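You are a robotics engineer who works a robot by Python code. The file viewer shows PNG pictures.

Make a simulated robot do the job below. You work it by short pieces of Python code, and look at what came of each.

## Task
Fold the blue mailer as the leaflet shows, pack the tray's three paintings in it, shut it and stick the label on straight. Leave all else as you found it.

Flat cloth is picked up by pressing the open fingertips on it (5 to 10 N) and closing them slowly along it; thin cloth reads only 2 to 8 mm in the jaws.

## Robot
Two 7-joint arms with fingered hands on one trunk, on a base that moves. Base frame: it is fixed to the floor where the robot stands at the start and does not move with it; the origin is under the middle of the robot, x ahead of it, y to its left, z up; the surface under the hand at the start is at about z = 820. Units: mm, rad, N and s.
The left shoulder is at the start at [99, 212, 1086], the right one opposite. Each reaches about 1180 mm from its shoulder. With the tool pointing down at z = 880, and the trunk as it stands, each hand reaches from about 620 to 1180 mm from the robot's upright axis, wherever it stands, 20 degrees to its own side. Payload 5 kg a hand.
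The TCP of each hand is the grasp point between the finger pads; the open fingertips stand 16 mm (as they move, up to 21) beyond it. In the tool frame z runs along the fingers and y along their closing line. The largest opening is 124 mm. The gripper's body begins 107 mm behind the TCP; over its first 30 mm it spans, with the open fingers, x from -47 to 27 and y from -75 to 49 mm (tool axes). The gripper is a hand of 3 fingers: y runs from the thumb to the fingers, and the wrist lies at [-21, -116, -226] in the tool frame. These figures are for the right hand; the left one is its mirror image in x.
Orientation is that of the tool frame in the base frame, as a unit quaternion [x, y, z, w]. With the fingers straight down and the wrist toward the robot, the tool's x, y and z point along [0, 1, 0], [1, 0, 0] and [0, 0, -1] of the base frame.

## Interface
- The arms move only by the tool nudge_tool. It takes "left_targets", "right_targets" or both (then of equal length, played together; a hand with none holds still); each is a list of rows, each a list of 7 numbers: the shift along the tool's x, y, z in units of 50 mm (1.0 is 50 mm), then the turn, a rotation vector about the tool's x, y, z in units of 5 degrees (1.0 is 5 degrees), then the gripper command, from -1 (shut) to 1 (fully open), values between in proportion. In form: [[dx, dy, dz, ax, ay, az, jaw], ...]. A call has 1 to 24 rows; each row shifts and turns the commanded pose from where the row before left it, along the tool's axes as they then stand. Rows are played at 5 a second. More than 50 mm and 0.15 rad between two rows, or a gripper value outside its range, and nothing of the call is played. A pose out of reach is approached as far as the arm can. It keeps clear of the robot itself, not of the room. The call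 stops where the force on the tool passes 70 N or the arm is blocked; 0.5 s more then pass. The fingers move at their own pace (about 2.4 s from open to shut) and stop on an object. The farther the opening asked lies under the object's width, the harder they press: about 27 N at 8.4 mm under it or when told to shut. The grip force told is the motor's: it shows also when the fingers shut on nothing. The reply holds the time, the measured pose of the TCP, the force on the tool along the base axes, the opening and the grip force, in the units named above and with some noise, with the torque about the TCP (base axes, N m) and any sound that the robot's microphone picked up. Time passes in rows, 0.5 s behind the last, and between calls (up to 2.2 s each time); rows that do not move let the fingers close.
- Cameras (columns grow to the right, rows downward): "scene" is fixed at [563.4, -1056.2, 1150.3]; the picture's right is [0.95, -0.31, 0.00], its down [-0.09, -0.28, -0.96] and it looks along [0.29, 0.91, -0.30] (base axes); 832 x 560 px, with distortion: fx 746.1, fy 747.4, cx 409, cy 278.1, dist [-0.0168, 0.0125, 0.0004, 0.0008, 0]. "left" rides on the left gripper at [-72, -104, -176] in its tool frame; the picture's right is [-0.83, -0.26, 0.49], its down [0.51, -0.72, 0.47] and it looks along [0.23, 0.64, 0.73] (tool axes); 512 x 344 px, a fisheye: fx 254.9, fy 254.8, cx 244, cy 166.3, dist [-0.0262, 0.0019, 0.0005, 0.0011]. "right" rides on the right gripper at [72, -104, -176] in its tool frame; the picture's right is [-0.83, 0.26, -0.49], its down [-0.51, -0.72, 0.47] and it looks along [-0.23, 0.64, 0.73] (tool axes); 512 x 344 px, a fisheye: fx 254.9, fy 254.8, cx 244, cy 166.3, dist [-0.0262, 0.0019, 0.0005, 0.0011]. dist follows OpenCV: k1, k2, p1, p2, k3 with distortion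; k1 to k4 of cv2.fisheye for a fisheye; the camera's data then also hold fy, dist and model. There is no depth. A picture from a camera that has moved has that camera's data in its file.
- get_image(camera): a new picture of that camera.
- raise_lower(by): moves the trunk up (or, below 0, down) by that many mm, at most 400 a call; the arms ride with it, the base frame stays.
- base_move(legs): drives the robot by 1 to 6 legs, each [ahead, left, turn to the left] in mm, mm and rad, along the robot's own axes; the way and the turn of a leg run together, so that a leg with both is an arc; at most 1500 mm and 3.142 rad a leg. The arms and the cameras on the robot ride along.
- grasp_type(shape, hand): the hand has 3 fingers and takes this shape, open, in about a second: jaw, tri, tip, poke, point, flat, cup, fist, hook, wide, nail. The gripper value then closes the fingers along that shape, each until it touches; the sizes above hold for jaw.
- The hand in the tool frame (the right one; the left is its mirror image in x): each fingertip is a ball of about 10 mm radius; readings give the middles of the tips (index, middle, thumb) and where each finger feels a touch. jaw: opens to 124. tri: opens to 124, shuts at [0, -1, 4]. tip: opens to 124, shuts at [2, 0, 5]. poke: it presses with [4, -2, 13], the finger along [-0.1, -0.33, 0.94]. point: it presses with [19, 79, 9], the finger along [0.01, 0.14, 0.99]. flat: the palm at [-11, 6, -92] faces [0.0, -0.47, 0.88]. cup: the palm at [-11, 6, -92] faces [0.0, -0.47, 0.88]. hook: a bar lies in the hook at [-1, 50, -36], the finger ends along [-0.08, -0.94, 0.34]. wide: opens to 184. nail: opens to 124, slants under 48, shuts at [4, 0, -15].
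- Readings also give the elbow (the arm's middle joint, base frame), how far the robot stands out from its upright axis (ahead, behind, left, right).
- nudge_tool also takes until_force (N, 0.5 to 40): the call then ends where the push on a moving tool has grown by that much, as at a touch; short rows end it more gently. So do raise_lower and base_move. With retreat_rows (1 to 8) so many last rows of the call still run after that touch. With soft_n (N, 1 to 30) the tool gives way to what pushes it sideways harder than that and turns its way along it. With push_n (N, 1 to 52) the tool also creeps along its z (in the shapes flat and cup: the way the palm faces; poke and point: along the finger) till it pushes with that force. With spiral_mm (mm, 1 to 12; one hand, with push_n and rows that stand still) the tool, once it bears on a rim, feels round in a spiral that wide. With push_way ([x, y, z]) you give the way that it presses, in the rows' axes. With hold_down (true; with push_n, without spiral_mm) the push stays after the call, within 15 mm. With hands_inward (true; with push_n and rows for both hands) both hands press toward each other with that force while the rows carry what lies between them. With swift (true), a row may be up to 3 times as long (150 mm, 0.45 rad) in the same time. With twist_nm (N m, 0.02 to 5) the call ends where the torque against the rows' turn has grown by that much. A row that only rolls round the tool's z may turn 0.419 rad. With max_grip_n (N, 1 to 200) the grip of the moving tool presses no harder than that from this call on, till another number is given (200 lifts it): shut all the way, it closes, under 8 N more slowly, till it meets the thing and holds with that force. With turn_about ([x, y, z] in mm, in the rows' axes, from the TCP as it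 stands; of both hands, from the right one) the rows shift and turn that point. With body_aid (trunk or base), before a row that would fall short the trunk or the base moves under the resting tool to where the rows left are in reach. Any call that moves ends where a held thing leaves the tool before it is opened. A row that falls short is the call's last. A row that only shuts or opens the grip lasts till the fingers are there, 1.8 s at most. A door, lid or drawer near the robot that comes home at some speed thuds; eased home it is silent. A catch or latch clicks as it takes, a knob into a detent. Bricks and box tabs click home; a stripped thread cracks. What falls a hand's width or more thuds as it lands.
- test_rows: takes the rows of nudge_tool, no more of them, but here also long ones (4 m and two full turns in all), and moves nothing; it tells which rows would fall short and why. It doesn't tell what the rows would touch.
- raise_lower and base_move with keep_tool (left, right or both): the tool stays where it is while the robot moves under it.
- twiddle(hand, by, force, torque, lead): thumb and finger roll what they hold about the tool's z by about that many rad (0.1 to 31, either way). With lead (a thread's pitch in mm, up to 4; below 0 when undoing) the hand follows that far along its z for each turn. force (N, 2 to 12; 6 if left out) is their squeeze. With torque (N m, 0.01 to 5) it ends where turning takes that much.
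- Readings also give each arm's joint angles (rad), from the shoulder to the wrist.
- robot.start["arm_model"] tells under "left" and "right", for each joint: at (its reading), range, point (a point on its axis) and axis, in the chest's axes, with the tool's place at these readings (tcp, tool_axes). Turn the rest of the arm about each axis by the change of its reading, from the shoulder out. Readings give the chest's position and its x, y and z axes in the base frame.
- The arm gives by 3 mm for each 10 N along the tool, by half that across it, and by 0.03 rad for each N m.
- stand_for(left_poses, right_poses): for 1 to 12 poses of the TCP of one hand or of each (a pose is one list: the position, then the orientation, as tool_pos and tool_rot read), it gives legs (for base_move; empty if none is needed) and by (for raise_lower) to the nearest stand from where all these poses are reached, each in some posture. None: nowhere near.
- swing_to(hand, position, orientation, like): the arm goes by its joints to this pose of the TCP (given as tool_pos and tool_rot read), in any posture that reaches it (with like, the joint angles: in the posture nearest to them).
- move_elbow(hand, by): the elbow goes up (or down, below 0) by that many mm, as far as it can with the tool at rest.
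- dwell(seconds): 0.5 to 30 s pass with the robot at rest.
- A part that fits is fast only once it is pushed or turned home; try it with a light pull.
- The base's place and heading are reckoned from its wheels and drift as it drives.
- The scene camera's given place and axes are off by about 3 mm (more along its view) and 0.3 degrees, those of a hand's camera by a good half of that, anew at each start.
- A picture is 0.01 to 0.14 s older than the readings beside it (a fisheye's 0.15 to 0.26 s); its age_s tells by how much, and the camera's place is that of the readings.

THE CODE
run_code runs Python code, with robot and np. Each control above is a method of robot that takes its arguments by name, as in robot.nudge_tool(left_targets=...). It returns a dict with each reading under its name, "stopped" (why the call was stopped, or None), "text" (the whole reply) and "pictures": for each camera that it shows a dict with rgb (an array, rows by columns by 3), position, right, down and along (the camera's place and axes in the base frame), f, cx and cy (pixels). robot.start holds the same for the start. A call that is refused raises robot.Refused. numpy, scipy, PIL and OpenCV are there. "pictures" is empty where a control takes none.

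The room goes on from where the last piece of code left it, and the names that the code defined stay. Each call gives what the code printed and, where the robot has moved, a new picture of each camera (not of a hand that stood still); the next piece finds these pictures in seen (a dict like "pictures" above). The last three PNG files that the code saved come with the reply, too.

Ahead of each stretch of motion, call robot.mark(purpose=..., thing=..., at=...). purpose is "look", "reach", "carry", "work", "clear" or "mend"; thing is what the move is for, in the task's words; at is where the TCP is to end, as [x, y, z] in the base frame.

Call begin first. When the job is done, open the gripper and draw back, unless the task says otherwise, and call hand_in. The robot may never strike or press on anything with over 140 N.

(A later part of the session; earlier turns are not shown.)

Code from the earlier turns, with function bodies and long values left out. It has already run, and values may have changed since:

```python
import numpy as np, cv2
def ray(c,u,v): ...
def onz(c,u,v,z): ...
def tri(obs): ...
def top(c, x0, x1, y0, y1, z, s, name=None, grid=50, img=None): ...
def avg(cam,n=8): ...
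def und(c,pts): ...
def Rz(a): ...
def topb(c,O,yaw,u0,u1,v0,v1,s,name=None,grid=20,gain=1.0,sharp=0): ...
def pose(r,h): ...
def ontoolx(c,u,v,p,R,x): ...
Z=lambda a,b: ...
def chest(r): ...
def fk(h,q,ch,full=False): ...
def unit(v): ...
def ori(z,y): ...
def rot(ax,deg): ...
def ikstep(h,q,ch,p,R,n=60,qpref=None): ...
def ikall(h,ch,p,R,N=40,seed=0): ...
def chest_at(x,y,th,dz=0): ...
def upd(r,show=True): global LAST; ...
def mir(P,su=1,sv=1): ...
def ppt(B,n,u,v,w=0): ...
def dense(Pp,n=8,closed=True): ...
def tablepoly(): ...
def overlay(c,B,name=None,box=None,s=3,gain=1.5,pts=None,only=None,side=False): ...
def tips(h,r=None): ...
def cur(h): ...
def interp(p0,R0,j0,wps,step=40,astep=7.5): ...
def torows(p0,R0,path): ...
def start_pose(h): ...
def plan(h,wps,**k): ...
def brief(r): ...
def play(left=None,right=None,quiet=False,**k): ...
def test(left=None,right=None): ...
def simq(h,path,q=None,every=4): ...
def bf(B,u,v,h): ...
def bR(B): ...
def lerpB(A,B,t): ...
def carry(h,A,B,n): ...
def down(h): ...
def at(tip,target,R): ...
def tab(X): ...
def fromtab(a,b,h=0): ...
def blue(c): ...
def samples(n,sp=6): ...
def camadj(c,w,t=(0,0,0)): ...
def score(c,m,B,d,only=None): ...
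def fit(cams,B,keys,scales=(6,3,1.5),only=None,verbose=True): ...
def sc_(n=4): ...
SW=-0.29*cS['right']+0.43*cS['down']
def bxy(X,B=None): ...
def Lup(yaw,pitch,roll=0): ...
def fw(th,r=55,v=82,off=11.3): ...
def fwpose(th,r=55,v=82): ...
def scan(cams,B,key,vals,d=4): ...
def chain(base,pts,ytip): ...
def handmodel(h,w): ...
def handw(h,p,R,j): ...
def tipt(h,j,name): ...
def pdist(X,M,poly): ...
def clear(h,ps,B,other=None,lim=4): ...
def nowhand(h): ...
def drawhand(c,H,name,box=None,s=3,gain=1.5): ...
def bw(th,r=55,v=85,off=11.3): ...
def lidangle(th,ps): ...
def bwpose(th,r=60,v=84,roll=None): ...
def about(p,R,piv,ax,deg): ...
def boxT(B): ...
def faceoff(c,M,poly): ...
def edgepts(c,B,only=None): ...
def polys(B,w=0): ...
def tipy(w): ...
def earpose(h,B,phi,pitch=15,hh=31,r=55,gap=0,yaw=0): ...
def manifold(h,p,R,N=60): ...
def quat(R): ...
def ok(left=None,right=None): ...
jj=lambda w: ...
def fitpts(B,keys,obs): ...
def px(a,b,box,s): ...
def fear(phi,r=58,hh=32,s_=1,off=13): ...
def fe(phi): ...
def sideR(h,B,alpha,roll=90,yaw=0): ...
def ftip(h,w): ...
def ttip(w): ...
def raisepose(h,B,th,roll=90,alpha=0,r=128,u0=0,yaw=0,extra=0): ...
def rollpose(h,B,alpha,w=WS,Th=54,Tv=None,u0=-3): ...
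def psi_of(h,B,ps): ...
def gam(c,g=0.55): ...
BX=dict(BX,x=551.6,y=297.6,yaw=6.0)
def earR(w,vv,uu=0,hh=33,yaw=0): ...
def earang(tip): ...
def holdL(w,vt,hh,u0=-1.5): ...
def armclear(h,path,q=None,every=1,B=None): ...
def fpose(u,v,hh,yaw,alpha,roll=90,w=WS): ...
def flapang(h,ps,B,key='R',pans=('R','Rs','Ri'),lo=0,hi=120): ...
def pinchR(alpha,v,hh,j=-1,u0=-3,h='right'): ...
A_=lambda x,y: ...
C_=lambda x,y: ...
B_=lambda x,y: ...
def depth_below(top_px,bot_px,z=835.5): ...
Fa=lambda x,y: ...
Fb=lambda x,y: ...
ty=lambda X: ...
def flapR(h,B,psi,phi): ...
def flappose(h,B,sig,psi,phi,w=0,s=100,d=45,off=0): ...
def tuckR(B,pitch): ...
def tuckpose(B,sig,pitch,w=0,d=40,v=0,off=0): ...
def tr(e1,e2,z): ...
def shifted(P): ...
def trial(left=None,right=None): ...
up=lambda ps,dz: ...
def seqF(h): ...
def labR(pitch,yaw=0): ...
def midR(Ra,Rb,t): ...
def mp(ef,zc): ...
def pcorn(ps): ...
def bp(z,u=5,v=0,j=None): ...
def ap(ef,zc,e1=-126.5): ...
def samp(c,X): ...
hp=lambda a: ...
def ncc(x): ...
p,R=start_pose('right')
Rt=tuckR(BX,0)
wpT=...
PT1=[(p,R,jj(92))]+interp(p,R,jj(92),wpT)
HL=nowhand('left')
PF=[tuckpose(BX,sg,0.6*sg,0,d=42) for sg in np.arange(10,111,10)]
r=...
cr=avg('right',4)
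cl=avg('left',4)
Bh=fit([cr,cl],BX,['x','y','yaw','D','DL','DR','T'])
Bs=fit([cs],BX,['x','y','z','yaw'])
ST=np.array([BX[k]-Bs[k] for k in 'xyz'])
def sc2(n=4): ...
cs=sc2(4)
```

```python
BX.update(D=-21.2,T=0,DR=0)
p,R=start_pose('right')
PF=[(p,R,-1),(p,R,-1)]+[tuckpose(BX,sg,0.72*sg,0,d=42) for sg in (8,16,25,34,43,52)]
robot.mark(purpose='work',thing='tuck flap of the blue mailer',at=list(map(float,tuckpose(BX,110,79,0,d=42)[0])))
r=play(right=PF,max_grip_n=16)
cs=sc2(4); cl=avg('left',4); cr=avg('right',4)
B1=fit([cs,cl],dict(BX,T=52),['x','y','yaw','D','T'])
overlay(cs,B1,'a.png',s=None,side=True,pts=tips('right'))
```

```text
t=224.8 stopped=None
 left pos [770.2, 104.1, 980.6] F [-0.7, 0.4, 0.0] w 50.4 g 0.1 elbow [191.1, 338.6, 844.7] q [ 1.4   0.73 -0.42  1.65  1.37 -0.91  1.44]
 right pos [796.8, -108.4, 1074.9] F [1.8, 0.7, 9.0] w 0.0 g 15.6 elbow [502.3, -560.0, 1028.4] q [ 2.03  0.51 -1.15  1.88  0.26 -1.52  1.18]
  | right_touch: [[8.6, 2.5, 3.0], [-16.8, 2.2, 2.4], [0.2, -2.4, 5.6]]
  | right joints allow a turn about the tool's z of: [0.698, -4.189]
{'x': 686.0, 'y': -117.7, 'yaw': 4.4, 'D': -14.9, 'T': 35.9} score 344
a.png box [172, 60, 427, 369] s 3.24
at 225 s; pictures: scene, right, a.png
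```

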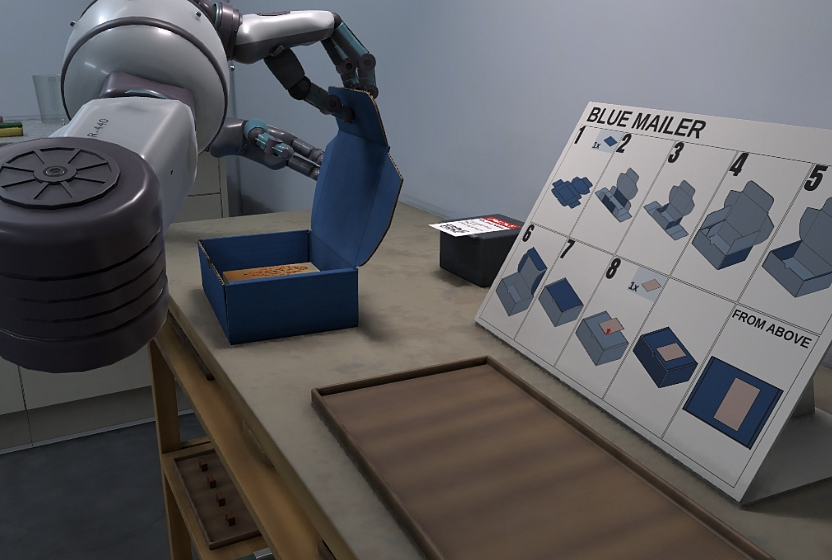

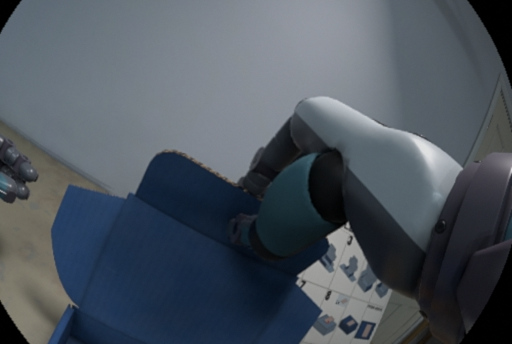

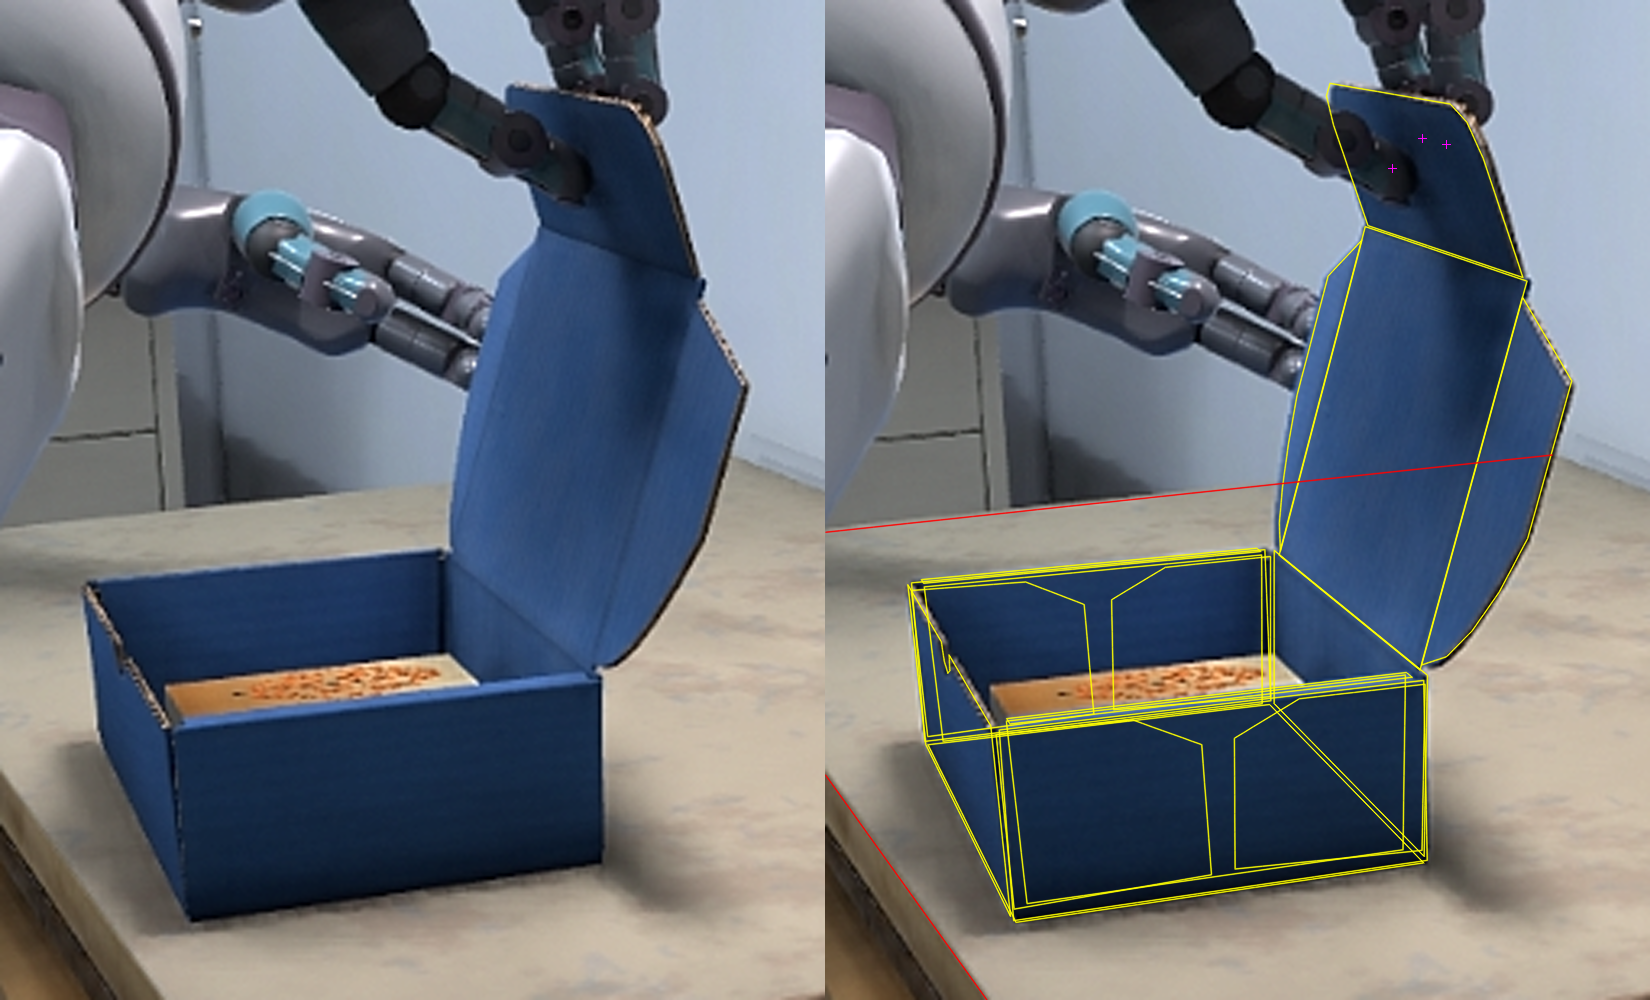

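```python
BX.update(x=686,y=-117.6,yaw=4.45)
Tm=boxT(B1)['T']; tp=tips('right'); mid=(tp[:2].mean(0)+tp[2])/2
print('pinch in tuck frame',(np.linalg.inv(Tm)@np.r_[mid,1])[:3].round(1))
dd=float((np.linalg.inv(Tm)@np.r_[mid,1])[0]-295)
PF=[tuckpose(dict(BX,D=-20),sg,0.69*sg,0,d=dd) for sg in (61,70,79,88,97,106,114)]
print(ok(right=PF))
r=play(right=PF)
cs=sc2(4); cl=avg('left',4); cr=avg('right',4)
B1=fit([cs,cl],dict(BX,T=106,D=-20),['x','y','yaw','D','T'])
overlay(cs,B1,'a.png',s=None,side=True,pts=tips('right'))
```

```text
pinch in tuck frame [333.1  -1.   -2.5]
True
t=226.8 stopped=None
 left pos [770.7, 104.3, 980.2] F [-1.9, -0.1, 1.2] w 50.4 g 0.1 elbow [192.7, 338.4, 843.6] q [ 1.4   0.73 -0.42  1.65  1.37 -0.91  1.45]
 right pos [776.3, -110.4, 1033.5] F [1.5, 1.5, 6.1] w 0.0 g 15.3 elbow [478.0, -591.5, 943.6] q [ 1.86  0.58 -1.42  1.95 -0.74 -1.42  1.57]
  | right_touch: [[8.0, 1.1, 5.7], [-15.8, 0.8, 6.2], [0.2, -1.9, 1.8]]
  | right joints allow a turn about the tool's z of: [2.793, -2.094]
{'x': 686.2, 'y': -117.4, 'yaw': 4.4, 'D': -18.3, 'T': 109.8} score 337
a.png box [172, 105, 432, 369] s 3.79
at 227 s; pictures: scene, right, a.png
```

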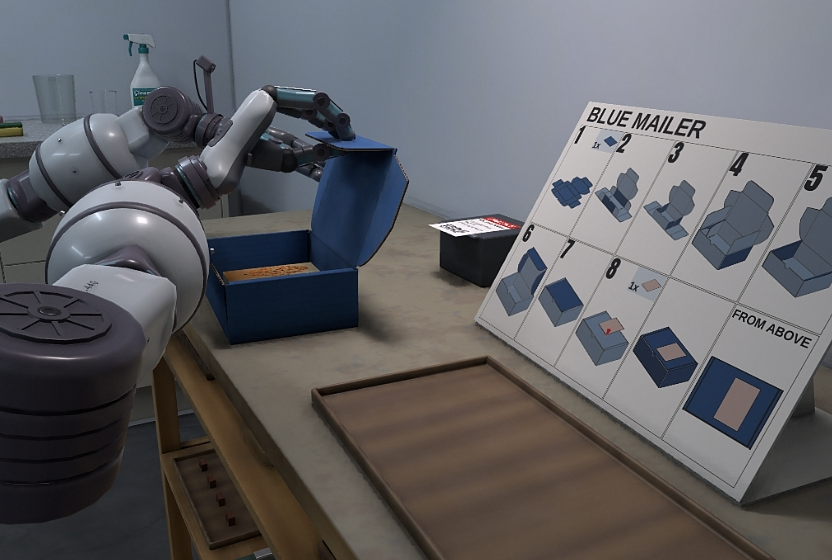

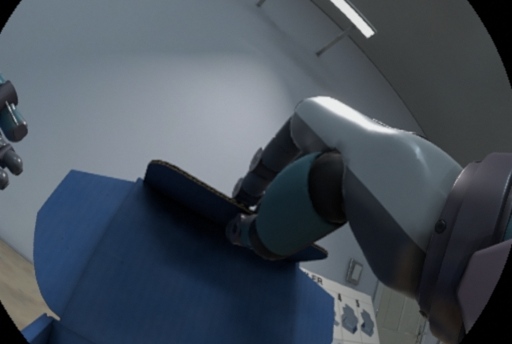

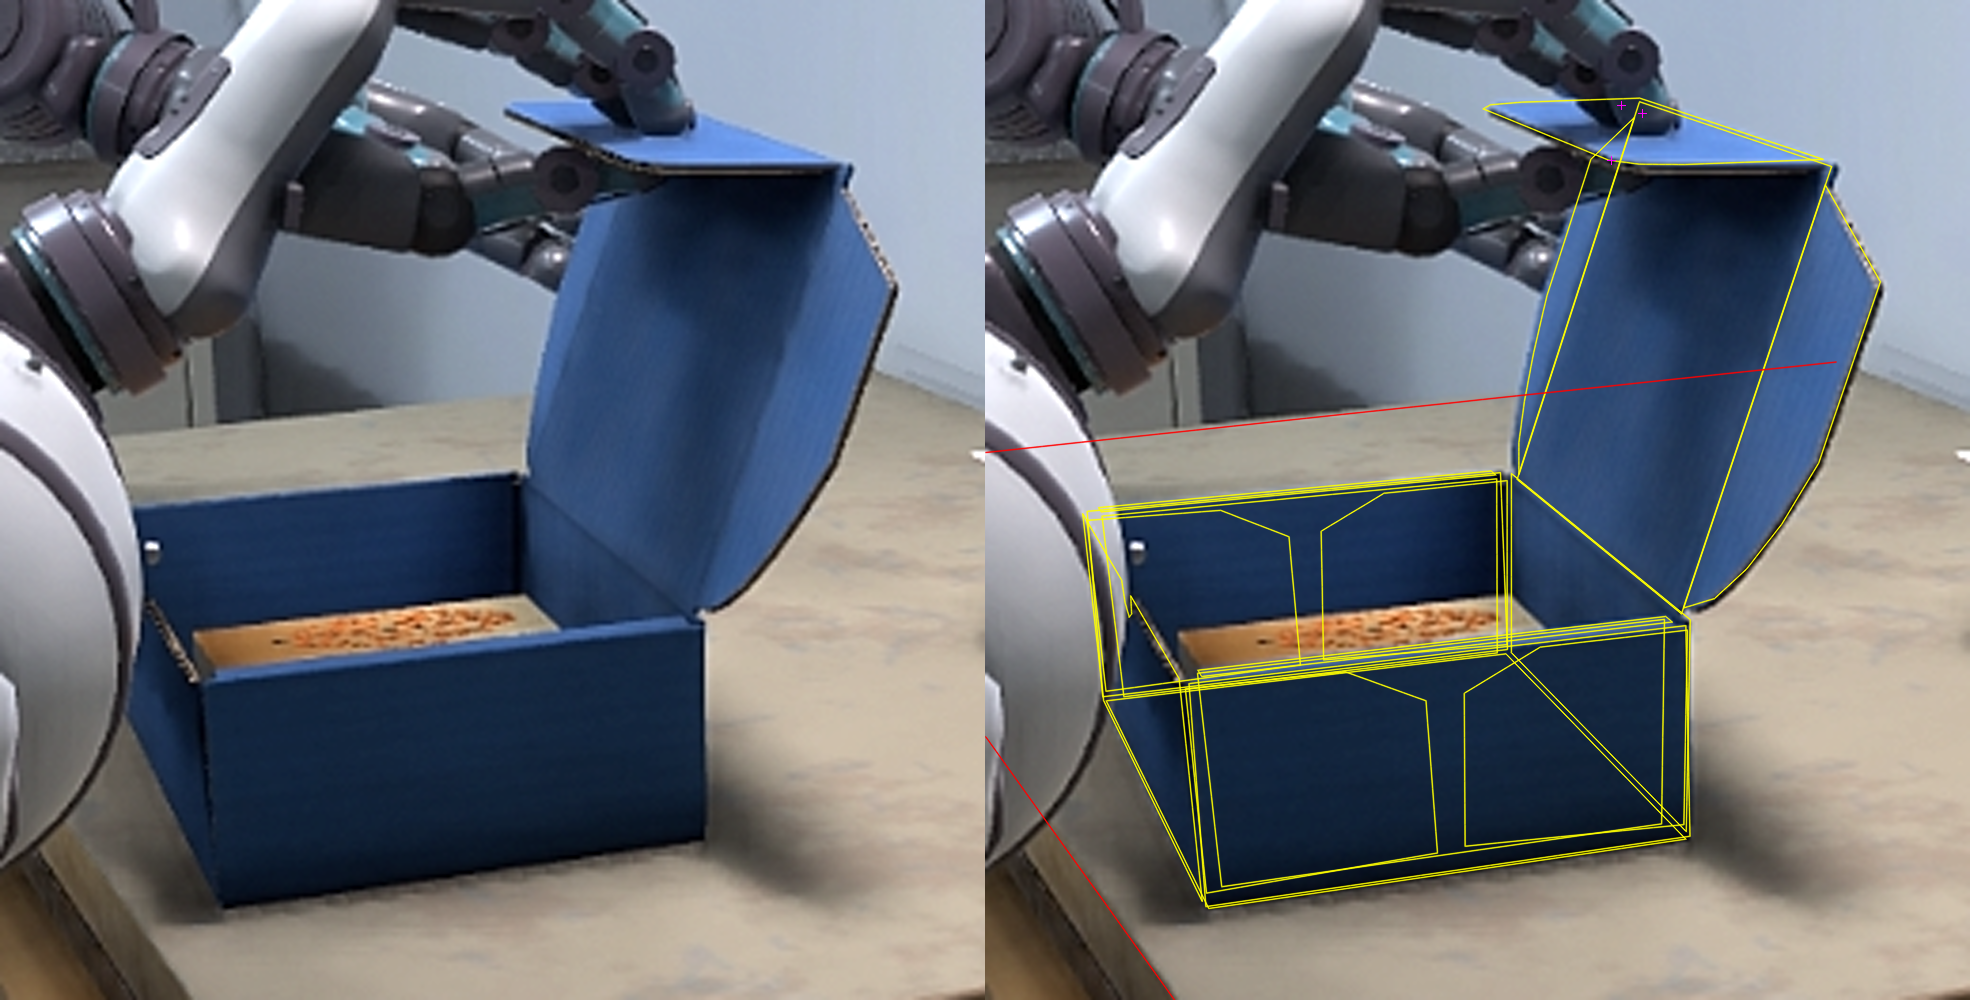

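```python
BX.update(x=686.1,y=-117.5,yaw=4.4,D=-19.5)
p,R=start_pose('right'); BT=dict(BX,T=74)
pre=flappose('right',BT,0,15,22,50,d=112); a1=tuckpose(BX,76,62,45,d=95)
wp=[tuckpose(BX,96,72,34,d=42)+(8,),tuckpose(BX,80,66,40,d=55)+(10,),a1+(22,),(bf(BX,45,-150,225),midR(a1[1],pre[1],0.55),jj(50)),(bf(BX,85,-215,180),midR(a1[1],pre[1],0.9),jj(50)),pre+(20,)]
P=interp(p,R,jj(30),wp); HL=nowhand('left')
print(len(P),ok(right=P),[(i,c) for i,c in enumerate(clear('right',ps,BT,HL,lim=8) for ps in P) if c])
print([a[:3] for a in armclear('right',P)][::4])
```

```text
22 True [(0, ['index-T -4', 'indextip-T -6', 'middle-T -3', 'middletip-T -6']), (1, ['index-T 2', 'indextip-T -0', 'middle-T 3', 'middletip-T -0']), (2, ['indextip-T 6', 'middletip-T 6']), (8, ['middletip-T 7']), (9, ['indextip-T 8', 'middletip-T 6'])]
[(0, 104, array([ 1.87,  0.58, -1.4 ,  1.97, -0.65, -1.42,  1.53])), (4, 158, array([ 1.94,  0.58, -1.3 ,  2.06, -0.32, -1.5 ,  1.37])), (8, 181, array([ 1.85,  0.71, -1.09,  2.17, -0.01, -1.44,  1.56])), (12, 216, array([ 1.69,  0.93, -0.86,  2.19,  0.37, -1.17,  1.82])), (16, 200, array([ 1.55,  1.06, -0.74,  2.06,  0.72, -0.84,  1.95])), (20, 150, array([ 1.5 ,  1.08, -0.75,  1.86,  1.2 , -0.57,  1.83]))]
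at 227 s; pictures: scene
```

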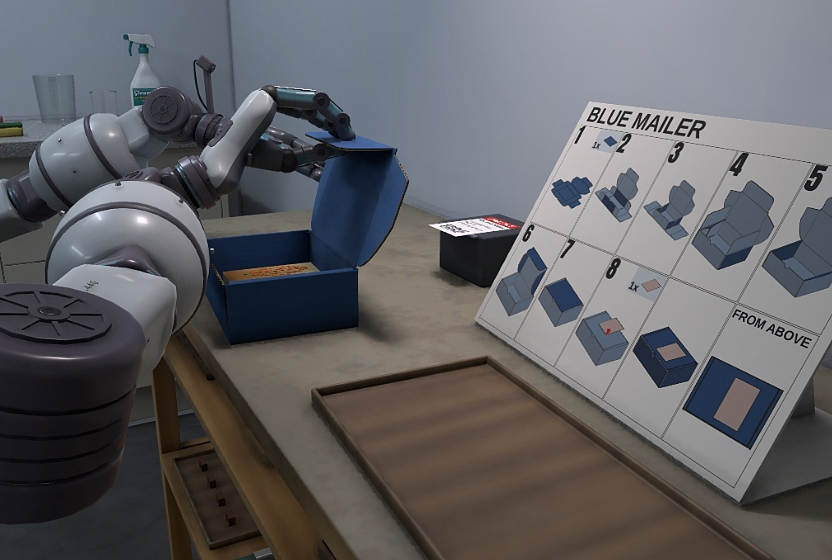

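```python
wp[3]=(bf(BX,22,-150,228),midR(a1[1],pre[1],0.55),jj(50)); wp[4]=(bf(BX,78,-218,182),midR(a1[1],pre[1],0.9),jj(50))
wp.append(flappose('right',BT,0,15,22,50,d=104)+(8,))
P=interp(p,R,jj(30),wp); print(len(P),[(i,c) for i,c in enumerate(clear('right',ps,BT,HL,lim=8) for ps in P) if c and i>2])
robot.mark(purpose='clear',thing='tuck flap of the blue mailer',at=list(map(float,a1[0])))
r=play(right=[(p,R,jj(30))],quiet=True); print(r['right_grip_width'],r['stopped'])
if r['right_grip_width']>20:
    robot.mark(purpose='reach',thing='dust flaps of the blue mailer',at=list(map(float,P[-1][0])))
    r=play(right=P)
cs=sc2(4); cl=avg('left',4); cr=avg('right',4)
B1=fit([cl,cr],BT,['x','y','yaw','D','T','DL','DR'])
overlay(cl,B1,'c.png',box=[150,150,480,344],s=3,side=True)
overlay(cr,B1,'b.png',box=[30,150,360,344],s=3,side=True)
overlay(cs,B1,'a.png',s=None,side=True)
```

```text
24 []
32.5 None
t=235.5 stopped=None
 left pos [771.8, 105.0, 977.6] F [-0.6, -0.5, 0.0] w 50.4 g 0.0 elbow [192.7, 338.4, 843.6] q [ 1.4   0.73 -0.42  1.65  1.37 -0.91  1.45]
 right pos [816.5, -311.3, 985.5] F [-0.6, 0.3, 0.8] w 49.4 g 0.1 elbow [330.4, -781.2, 928.4] q [ 1.48  1.03 -0.74  1.81  1.29 -0.56  1.79]
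  | right joints allow a turn about the tool's z of: [2.443, -6.283]
{'x': 687.0, 'y': -118.1, 'yaw': 4.8, 'D': -18.4, 'T': 81.9, 'DL': -7.5, 'DR': 2.2} score 234
c.png box [150, 150, 480, 344] s 3
b.png box [30, 150, 360, 344] s 3
a.png box [172, 85, 432, 369] s 3.52
at 235 s; pictures: scene, right, c.png, b.png, a.png
```

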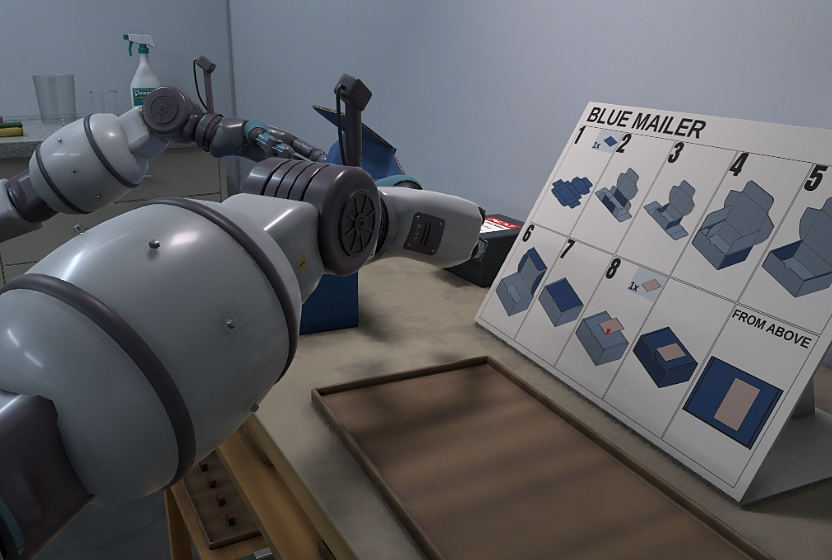

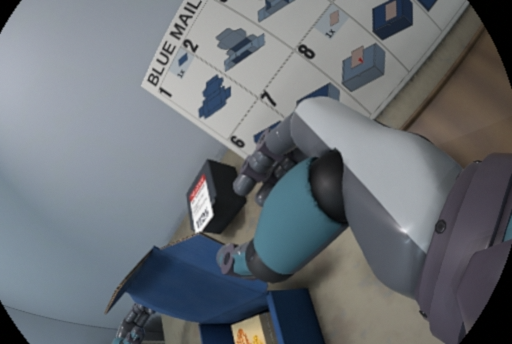

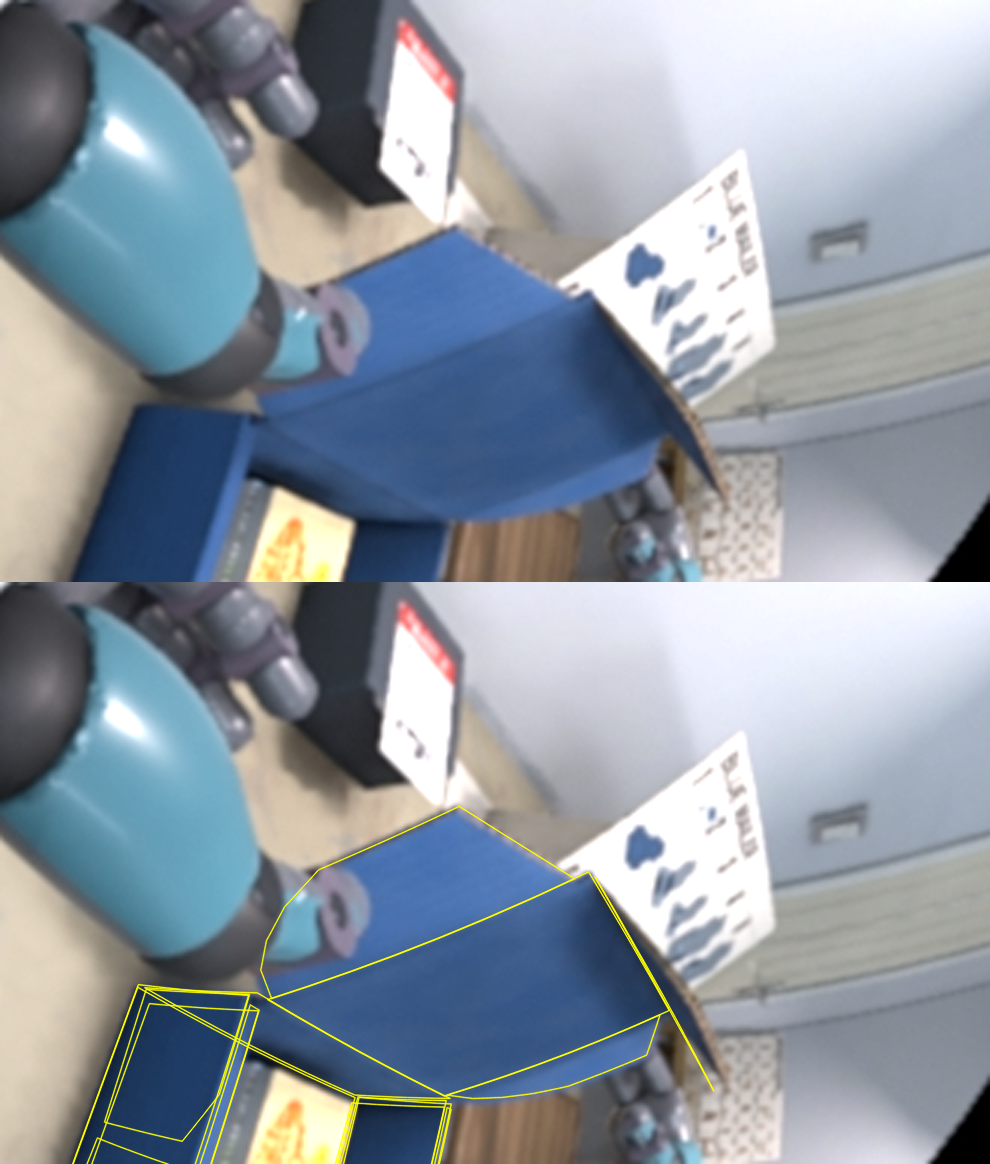

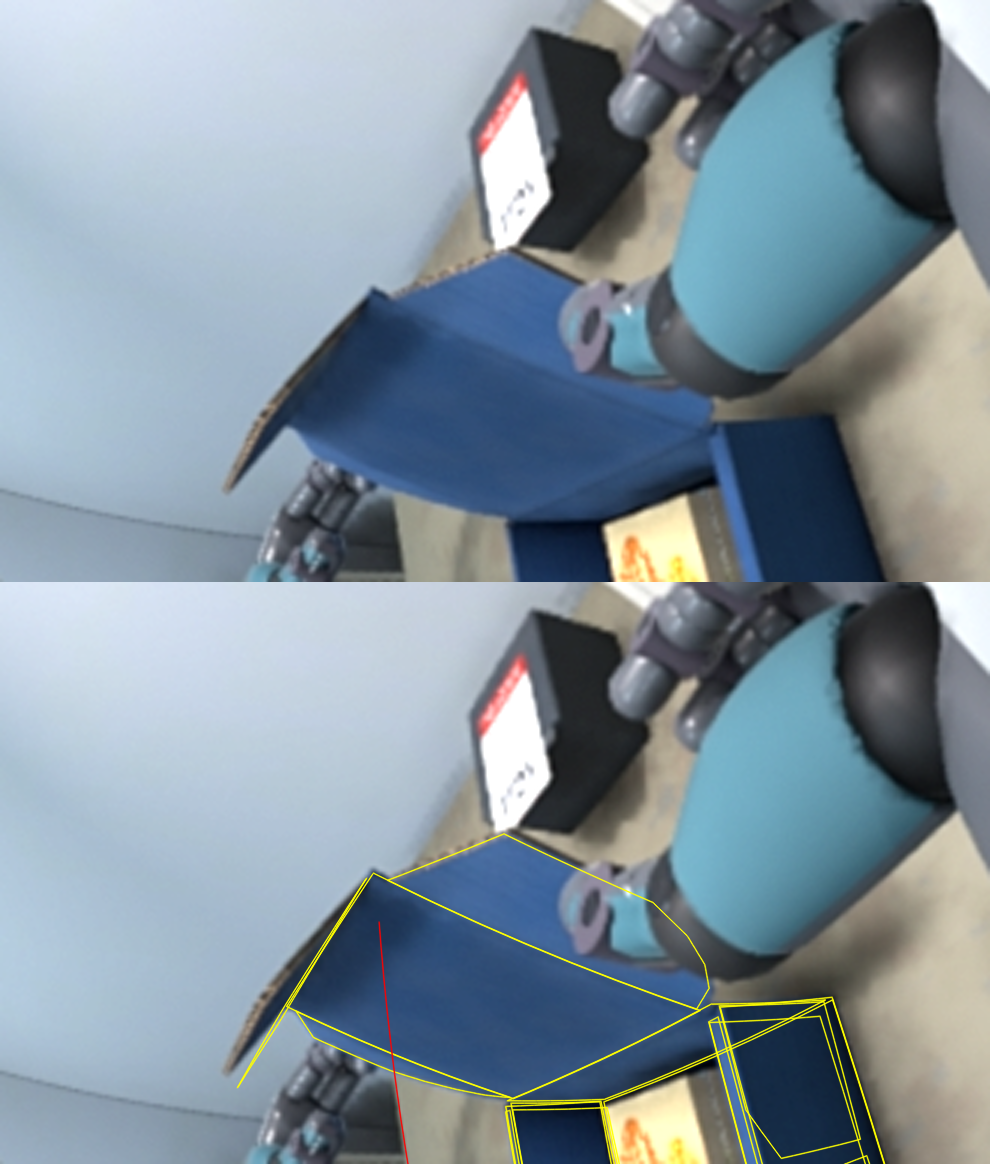

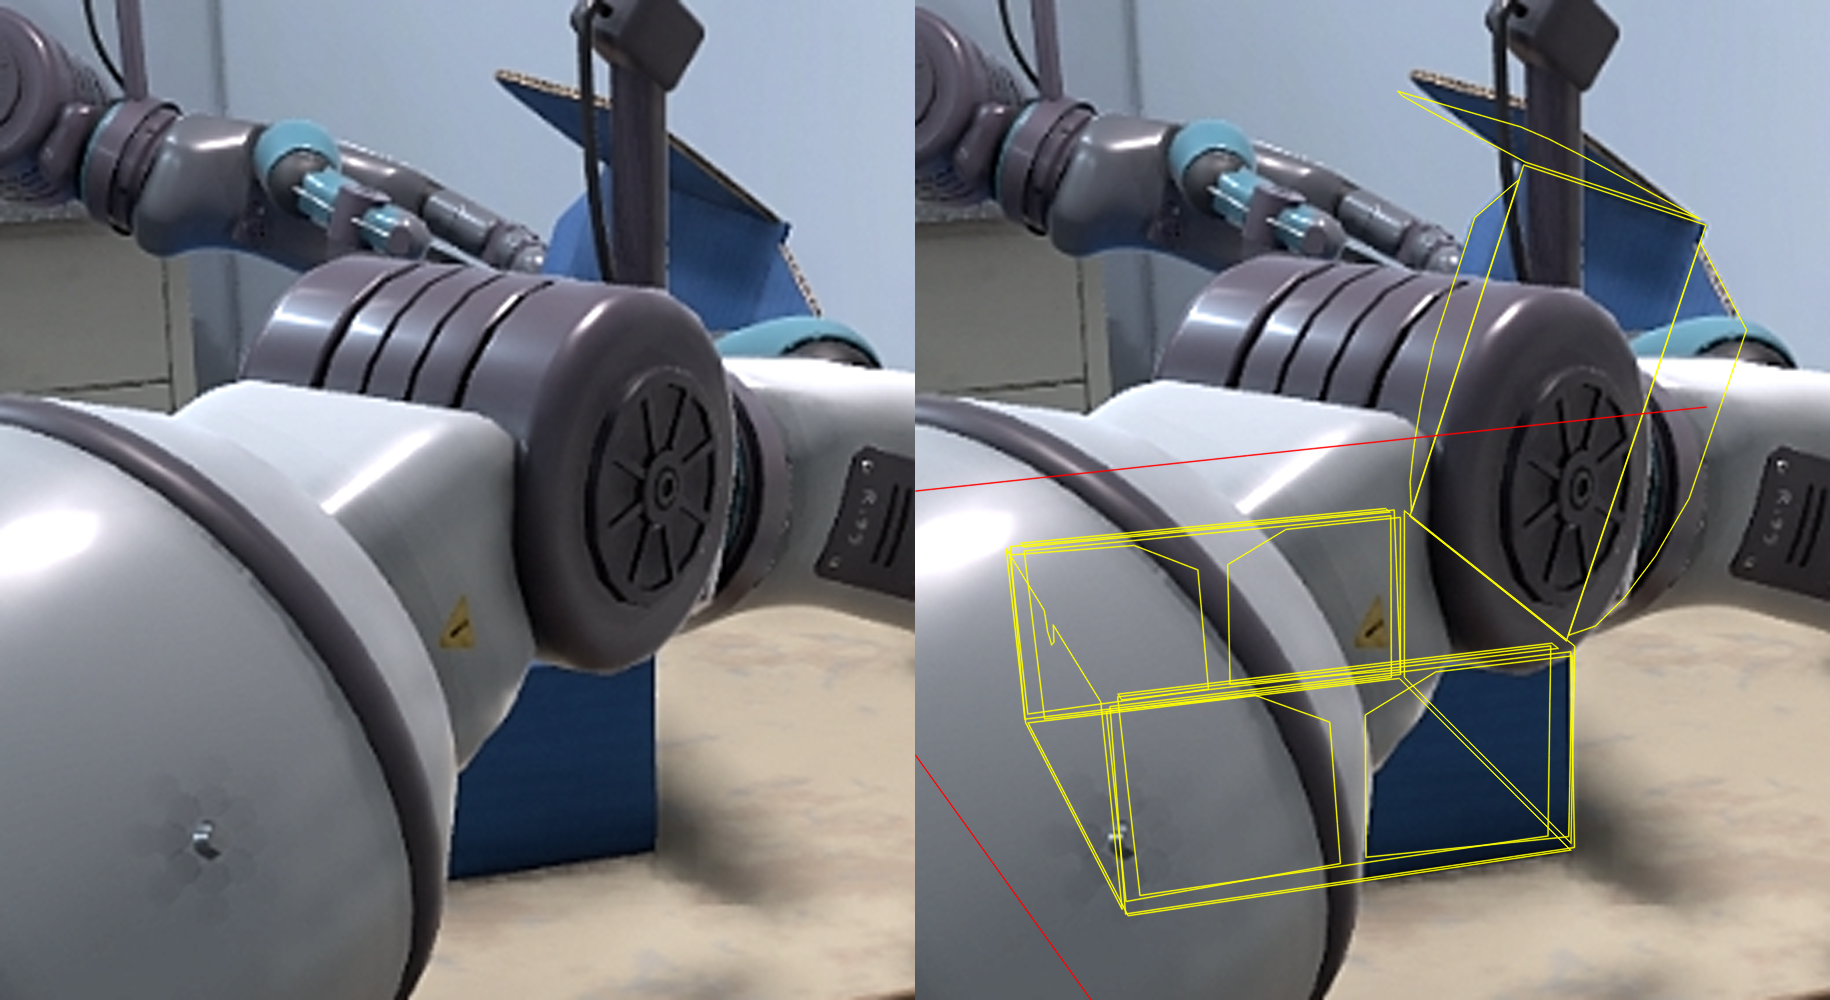

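```python
BX.update(x=686.6,y=-117.8,yaw=4.6,D=-18.7,T=75,DL=-8,DR=0)
SS,DD=98,46
def fp(h,sig,psi,D=None,phi=21,w=0,d=DD,s=SS): 
    B=dict(BX) if D is None else dict(BX,D=D); return flappose(h,B,sig,psi,phi,w,s=s,d=d)
sig0={'left':-8,'right':0}
APP={h:plan(h,[fp(h,sig0[h]/2,18,w=42,d=75)+(20,),fp(h,sig0[h],18,w=36,d=DD)+(10,)]) for h in ('left','right')}
FS=[(8,24),(17,30),(27,36),(38,42),(50,48),(62,53),(74,58),(87,62),(100,65)]
FO={h:[fp(h,a,b) for a,b in FS] for h in APP}
LS=[(-10,19),(-1,17),(8,14),(17,11),(26,8),(34,5),(42,2),(50,0)]
LO={h:[fp(h,99,65,D,ph,s=SS-2) for D,ph in LS] for h in APP}
n=max(map(len,APP.values()))
for h in APP: APP[h]+=[APP[h][-1]]*(n-len(APP[h]))
print(n,ok(left=APP['left'],right=APP['right']))
a={h+'_targets':torows(*start_pose(h),APP[h][-1:]+FO[h]+LO[h]) for h in APP}
print(robot.test_rows(**a)['text'].split('\ntime')[0][:400])
for i,(sg,ps_) in enumerate(FS):
    B=dict(BX,DL=sg,DR=sg); print(sg,[c for c in clear('right',FO['right'][i],B,handw('left',*FO['left'][i]),lim=5) if 'tip-DR' not in c])
for i,(D,ph) in enumerate(LS):
    B=dict(BX,DL=99,DR=99,D=D); print(D,[c for c in clear('right',LO['right'][i],B,handw('left',*LO['left'][i]),lim=12) if '-DR' not in c])
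for h in APP: print([a[:3] for a in armclear(h,APP[h]+FO[h]+LO[h])][::5], armclear(h,APP[h]+FO[h]+LO[h])[-1])
```

```text
6 True
every row is in reach
left fingertips at the last pose, as now bent (base frame): [[669.0, 3.0, 933.0], [668.0, 3.0, 910.0], [643.0, -63.0, 925.0]]
right fingertips at the last pose, as now bent (base frame): [[688.0, -238.0, 932.0], [688.0, -239.0, 907.0], [652.0, -179.0, 923.0]]
8 ['index-DR 2', 'middle-DR 3', 'thumb-DR 1']
17 ['index-DR 3', 'middle-DR 3', 'thumb-DR 1']
27 ['index-DR 3', 'middle-DR 4', 'thumb-DR 1']
38 ['index-DR 4', 'middle-DR 4', 'thumb-DR 0']
50 ['index-DR 4', 'middle-DR 5', 'thumb-DR -0']
62 ['index-DR 5', 'thumb-DR -1']
74 ['index-DR 5', 'thumb-DR -3']
87 ['index-DR 5', 'thumb-DR -5']
100 ['index-DR 4', 'middle-DR 4', 'thumb-DR -7']
-10 []
-1 []
8 []
17 []
26 []
34 []
42 []
50 ['middle-FR 11', 'middle-R 5', 'middle-Rs 3', 'middle-Ri 6', 'middletip-FR 12', 'middletip-R 7', 'middletip-Rs 3', 'middletip-Ri 5']
[(0, 78, array([ 1.41,  0.71, -0.43,  1.65,  1.34, -0.89,  1.45])), (5, 66, array([ 1.42,  0.63, -0.48,  1.67,  1.21, -0.84,  1.53])), (10, 115, array([ 1.39,  0.58, -0.54,  2.03,  0.35, -1.24,  2.2 ])), (15, 117, array([ 1.43,  0.45, -0.69,  2.11, -0.06, -1.58,  2.35])), (20, 140, array([ 1.2 ,  0.55, -0.77,  2.25, -0.41, -1.38,  2.55]))] (22, 129, array([ 1.12,  0.57, -0.8 ,  2.24, -0.58, -1.28,  2.65]), array([-357.,  -84.,  -93.]), array([-158., -439.,   83.]), np.float64(0.0))
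[(0, 127, array([ 1.49,  1.  , -0.74,  1.82,  1.18, -0.57,  1.88])), (5, 119, array([ 1.49,  0.93, -0.74,  1.86,  0.98, -0.63,  2.03])), (10, 152, array([ 1.5 ,  0.76, -0.74,  2.12,  0.26, -1.34,  2.53])), (15, 134, array([ 1.58,  0.58, -0.9 ,  2.15, -0.05, -1.77,  2.61])), (20, 145, array([ 1.42,  0.65, -1.06,  2.27, -0.44, -1.7 ,  2.78]))] (22, 142, array([ 1.35,  0.66, -1.1 ,  2.25, -0.61, -1.64,  2.85]), array([ -301., -1012.,   -25.]), array([-174., -602.,   83.]), np.float64(0.0))
at 235 s; pictures: scene
```

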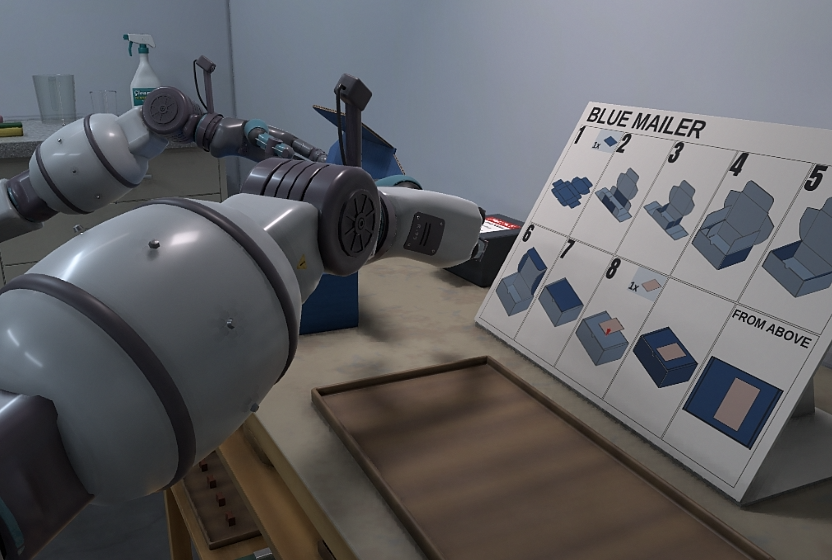

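```python
SS,DD=103,48
def fp(h,sig,psi,D=None,phi=21,w=0,d=None,s=None): 
    B=dict(BX) if D is None else dict(BX,D=D); return flappose(h,B,sig,psi,phi,w,s=SS if s is None else s,d=DD if d is None else d)
APP={h:plan(h,[fp(h,sig0[h]/2,18,w=42,d=75)+(20,),fp(h,sig0[h],18,w=36,d=58)+(10,),fp(h,sig0[h],18,w=26,d=DD)+(6,)]) for h in ('left','right')}
print({h:[c for ps in APP[h] for c in clear(h,ps,BX,lim=4)] for h in APP}, ok(left=APP['left'],right=APP['right']))
robot.mark(purpose='reach',thing='dust flaps of the blue mailer',at=list(map(float,APP['right'][-1][0])))
r=play(left=APP['left'],right=APP['right'],quiet=True); print(r['stopped'])
r=play(left=[APP['left'][-1][:2]+(-1,)]*2,right=[APP['right'][-1][:2]+(-1,)]*2,max_grip_n=14)
cs=sc2(4); cl=avg('left',4); cr=avg('right',4)
B1=fit([cl,cr],dict(BX,DL=8,DR=10),['x','y','yaw','D','DL','DR'])
overlay(cl,B1,'c.png',box=[150,130,480,344],s=3,side=True)
overlay(cr,B1,'b.png',box=[30,130,360,344],s=3,side=True)
def inpanel(h,B,k): return ((np.c_[tips(h),np.ones(3)]@np.linalg.inv(boxT(B)[k]).T)[:,:3]).round(1)
print(inpanel('left',B1,'DL'),inpanel('right',B1,'DR'))
```

```text
{'left': [], 'right': []} True
None
t=239.0 stopped=None
 left pos [795.1, 36.1, 988.8] F [0.2, -1.7, 0.7] w 1.1 g 13.7 elbow [228.1, 301.1, 829.6] q [ 1.42  0.63 -0.47  1.67  1.22 -0.85  1.52]
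 right pos [813.6, -254.8, 988.5] F [0.2, 1.5, -0.1] w 0.0 g 13.9 elbow [355.7, -750.3, 900.4] q [ 1.49  0.93 -0.73  1.86  0.98 -0.63  2.04]
  | left_mean force: [-0.34, -0.32, -0.02]
  | left_touch: [[-8.6, 0.6, 1.6], [14.8, 1.1, 2.1], [0.0, -3.8, 5.9]]
  | right_mean force: [-0.16, 0.25, 0.15]
  | right_touch: [[7.8, 0.3, 3.1], [-16.2, 0.7, 2.1], [0.2, -2.6, 4.9]]
  | left joints allow a turn about the tool's z of: [3.491, -2.269]
  | right joints allow a turn about the tool's z of: [2.443, -6.283]
{'x': 687.6, 'y': -118.0, 'yaw': 4.9, 'D': -18.8, 'DL': -5.2, 'DR': 2.5} score 205
c.png box [150, 130, 480, 344] s 3
b.png box [30, 130, 360, 344] s 3
[[259.8 142.1  -7. ]
 [235.2 143.6  -6.9]
 [252.4 137.7  10.8]] [[ 256.9 -144.1   -7.9]
 [ 232.6 -145.2   -8.2]
 [ 249.2 -140.4   10.1]]
at 239 s; pictures: scene, right, left, c.png, b.png
```

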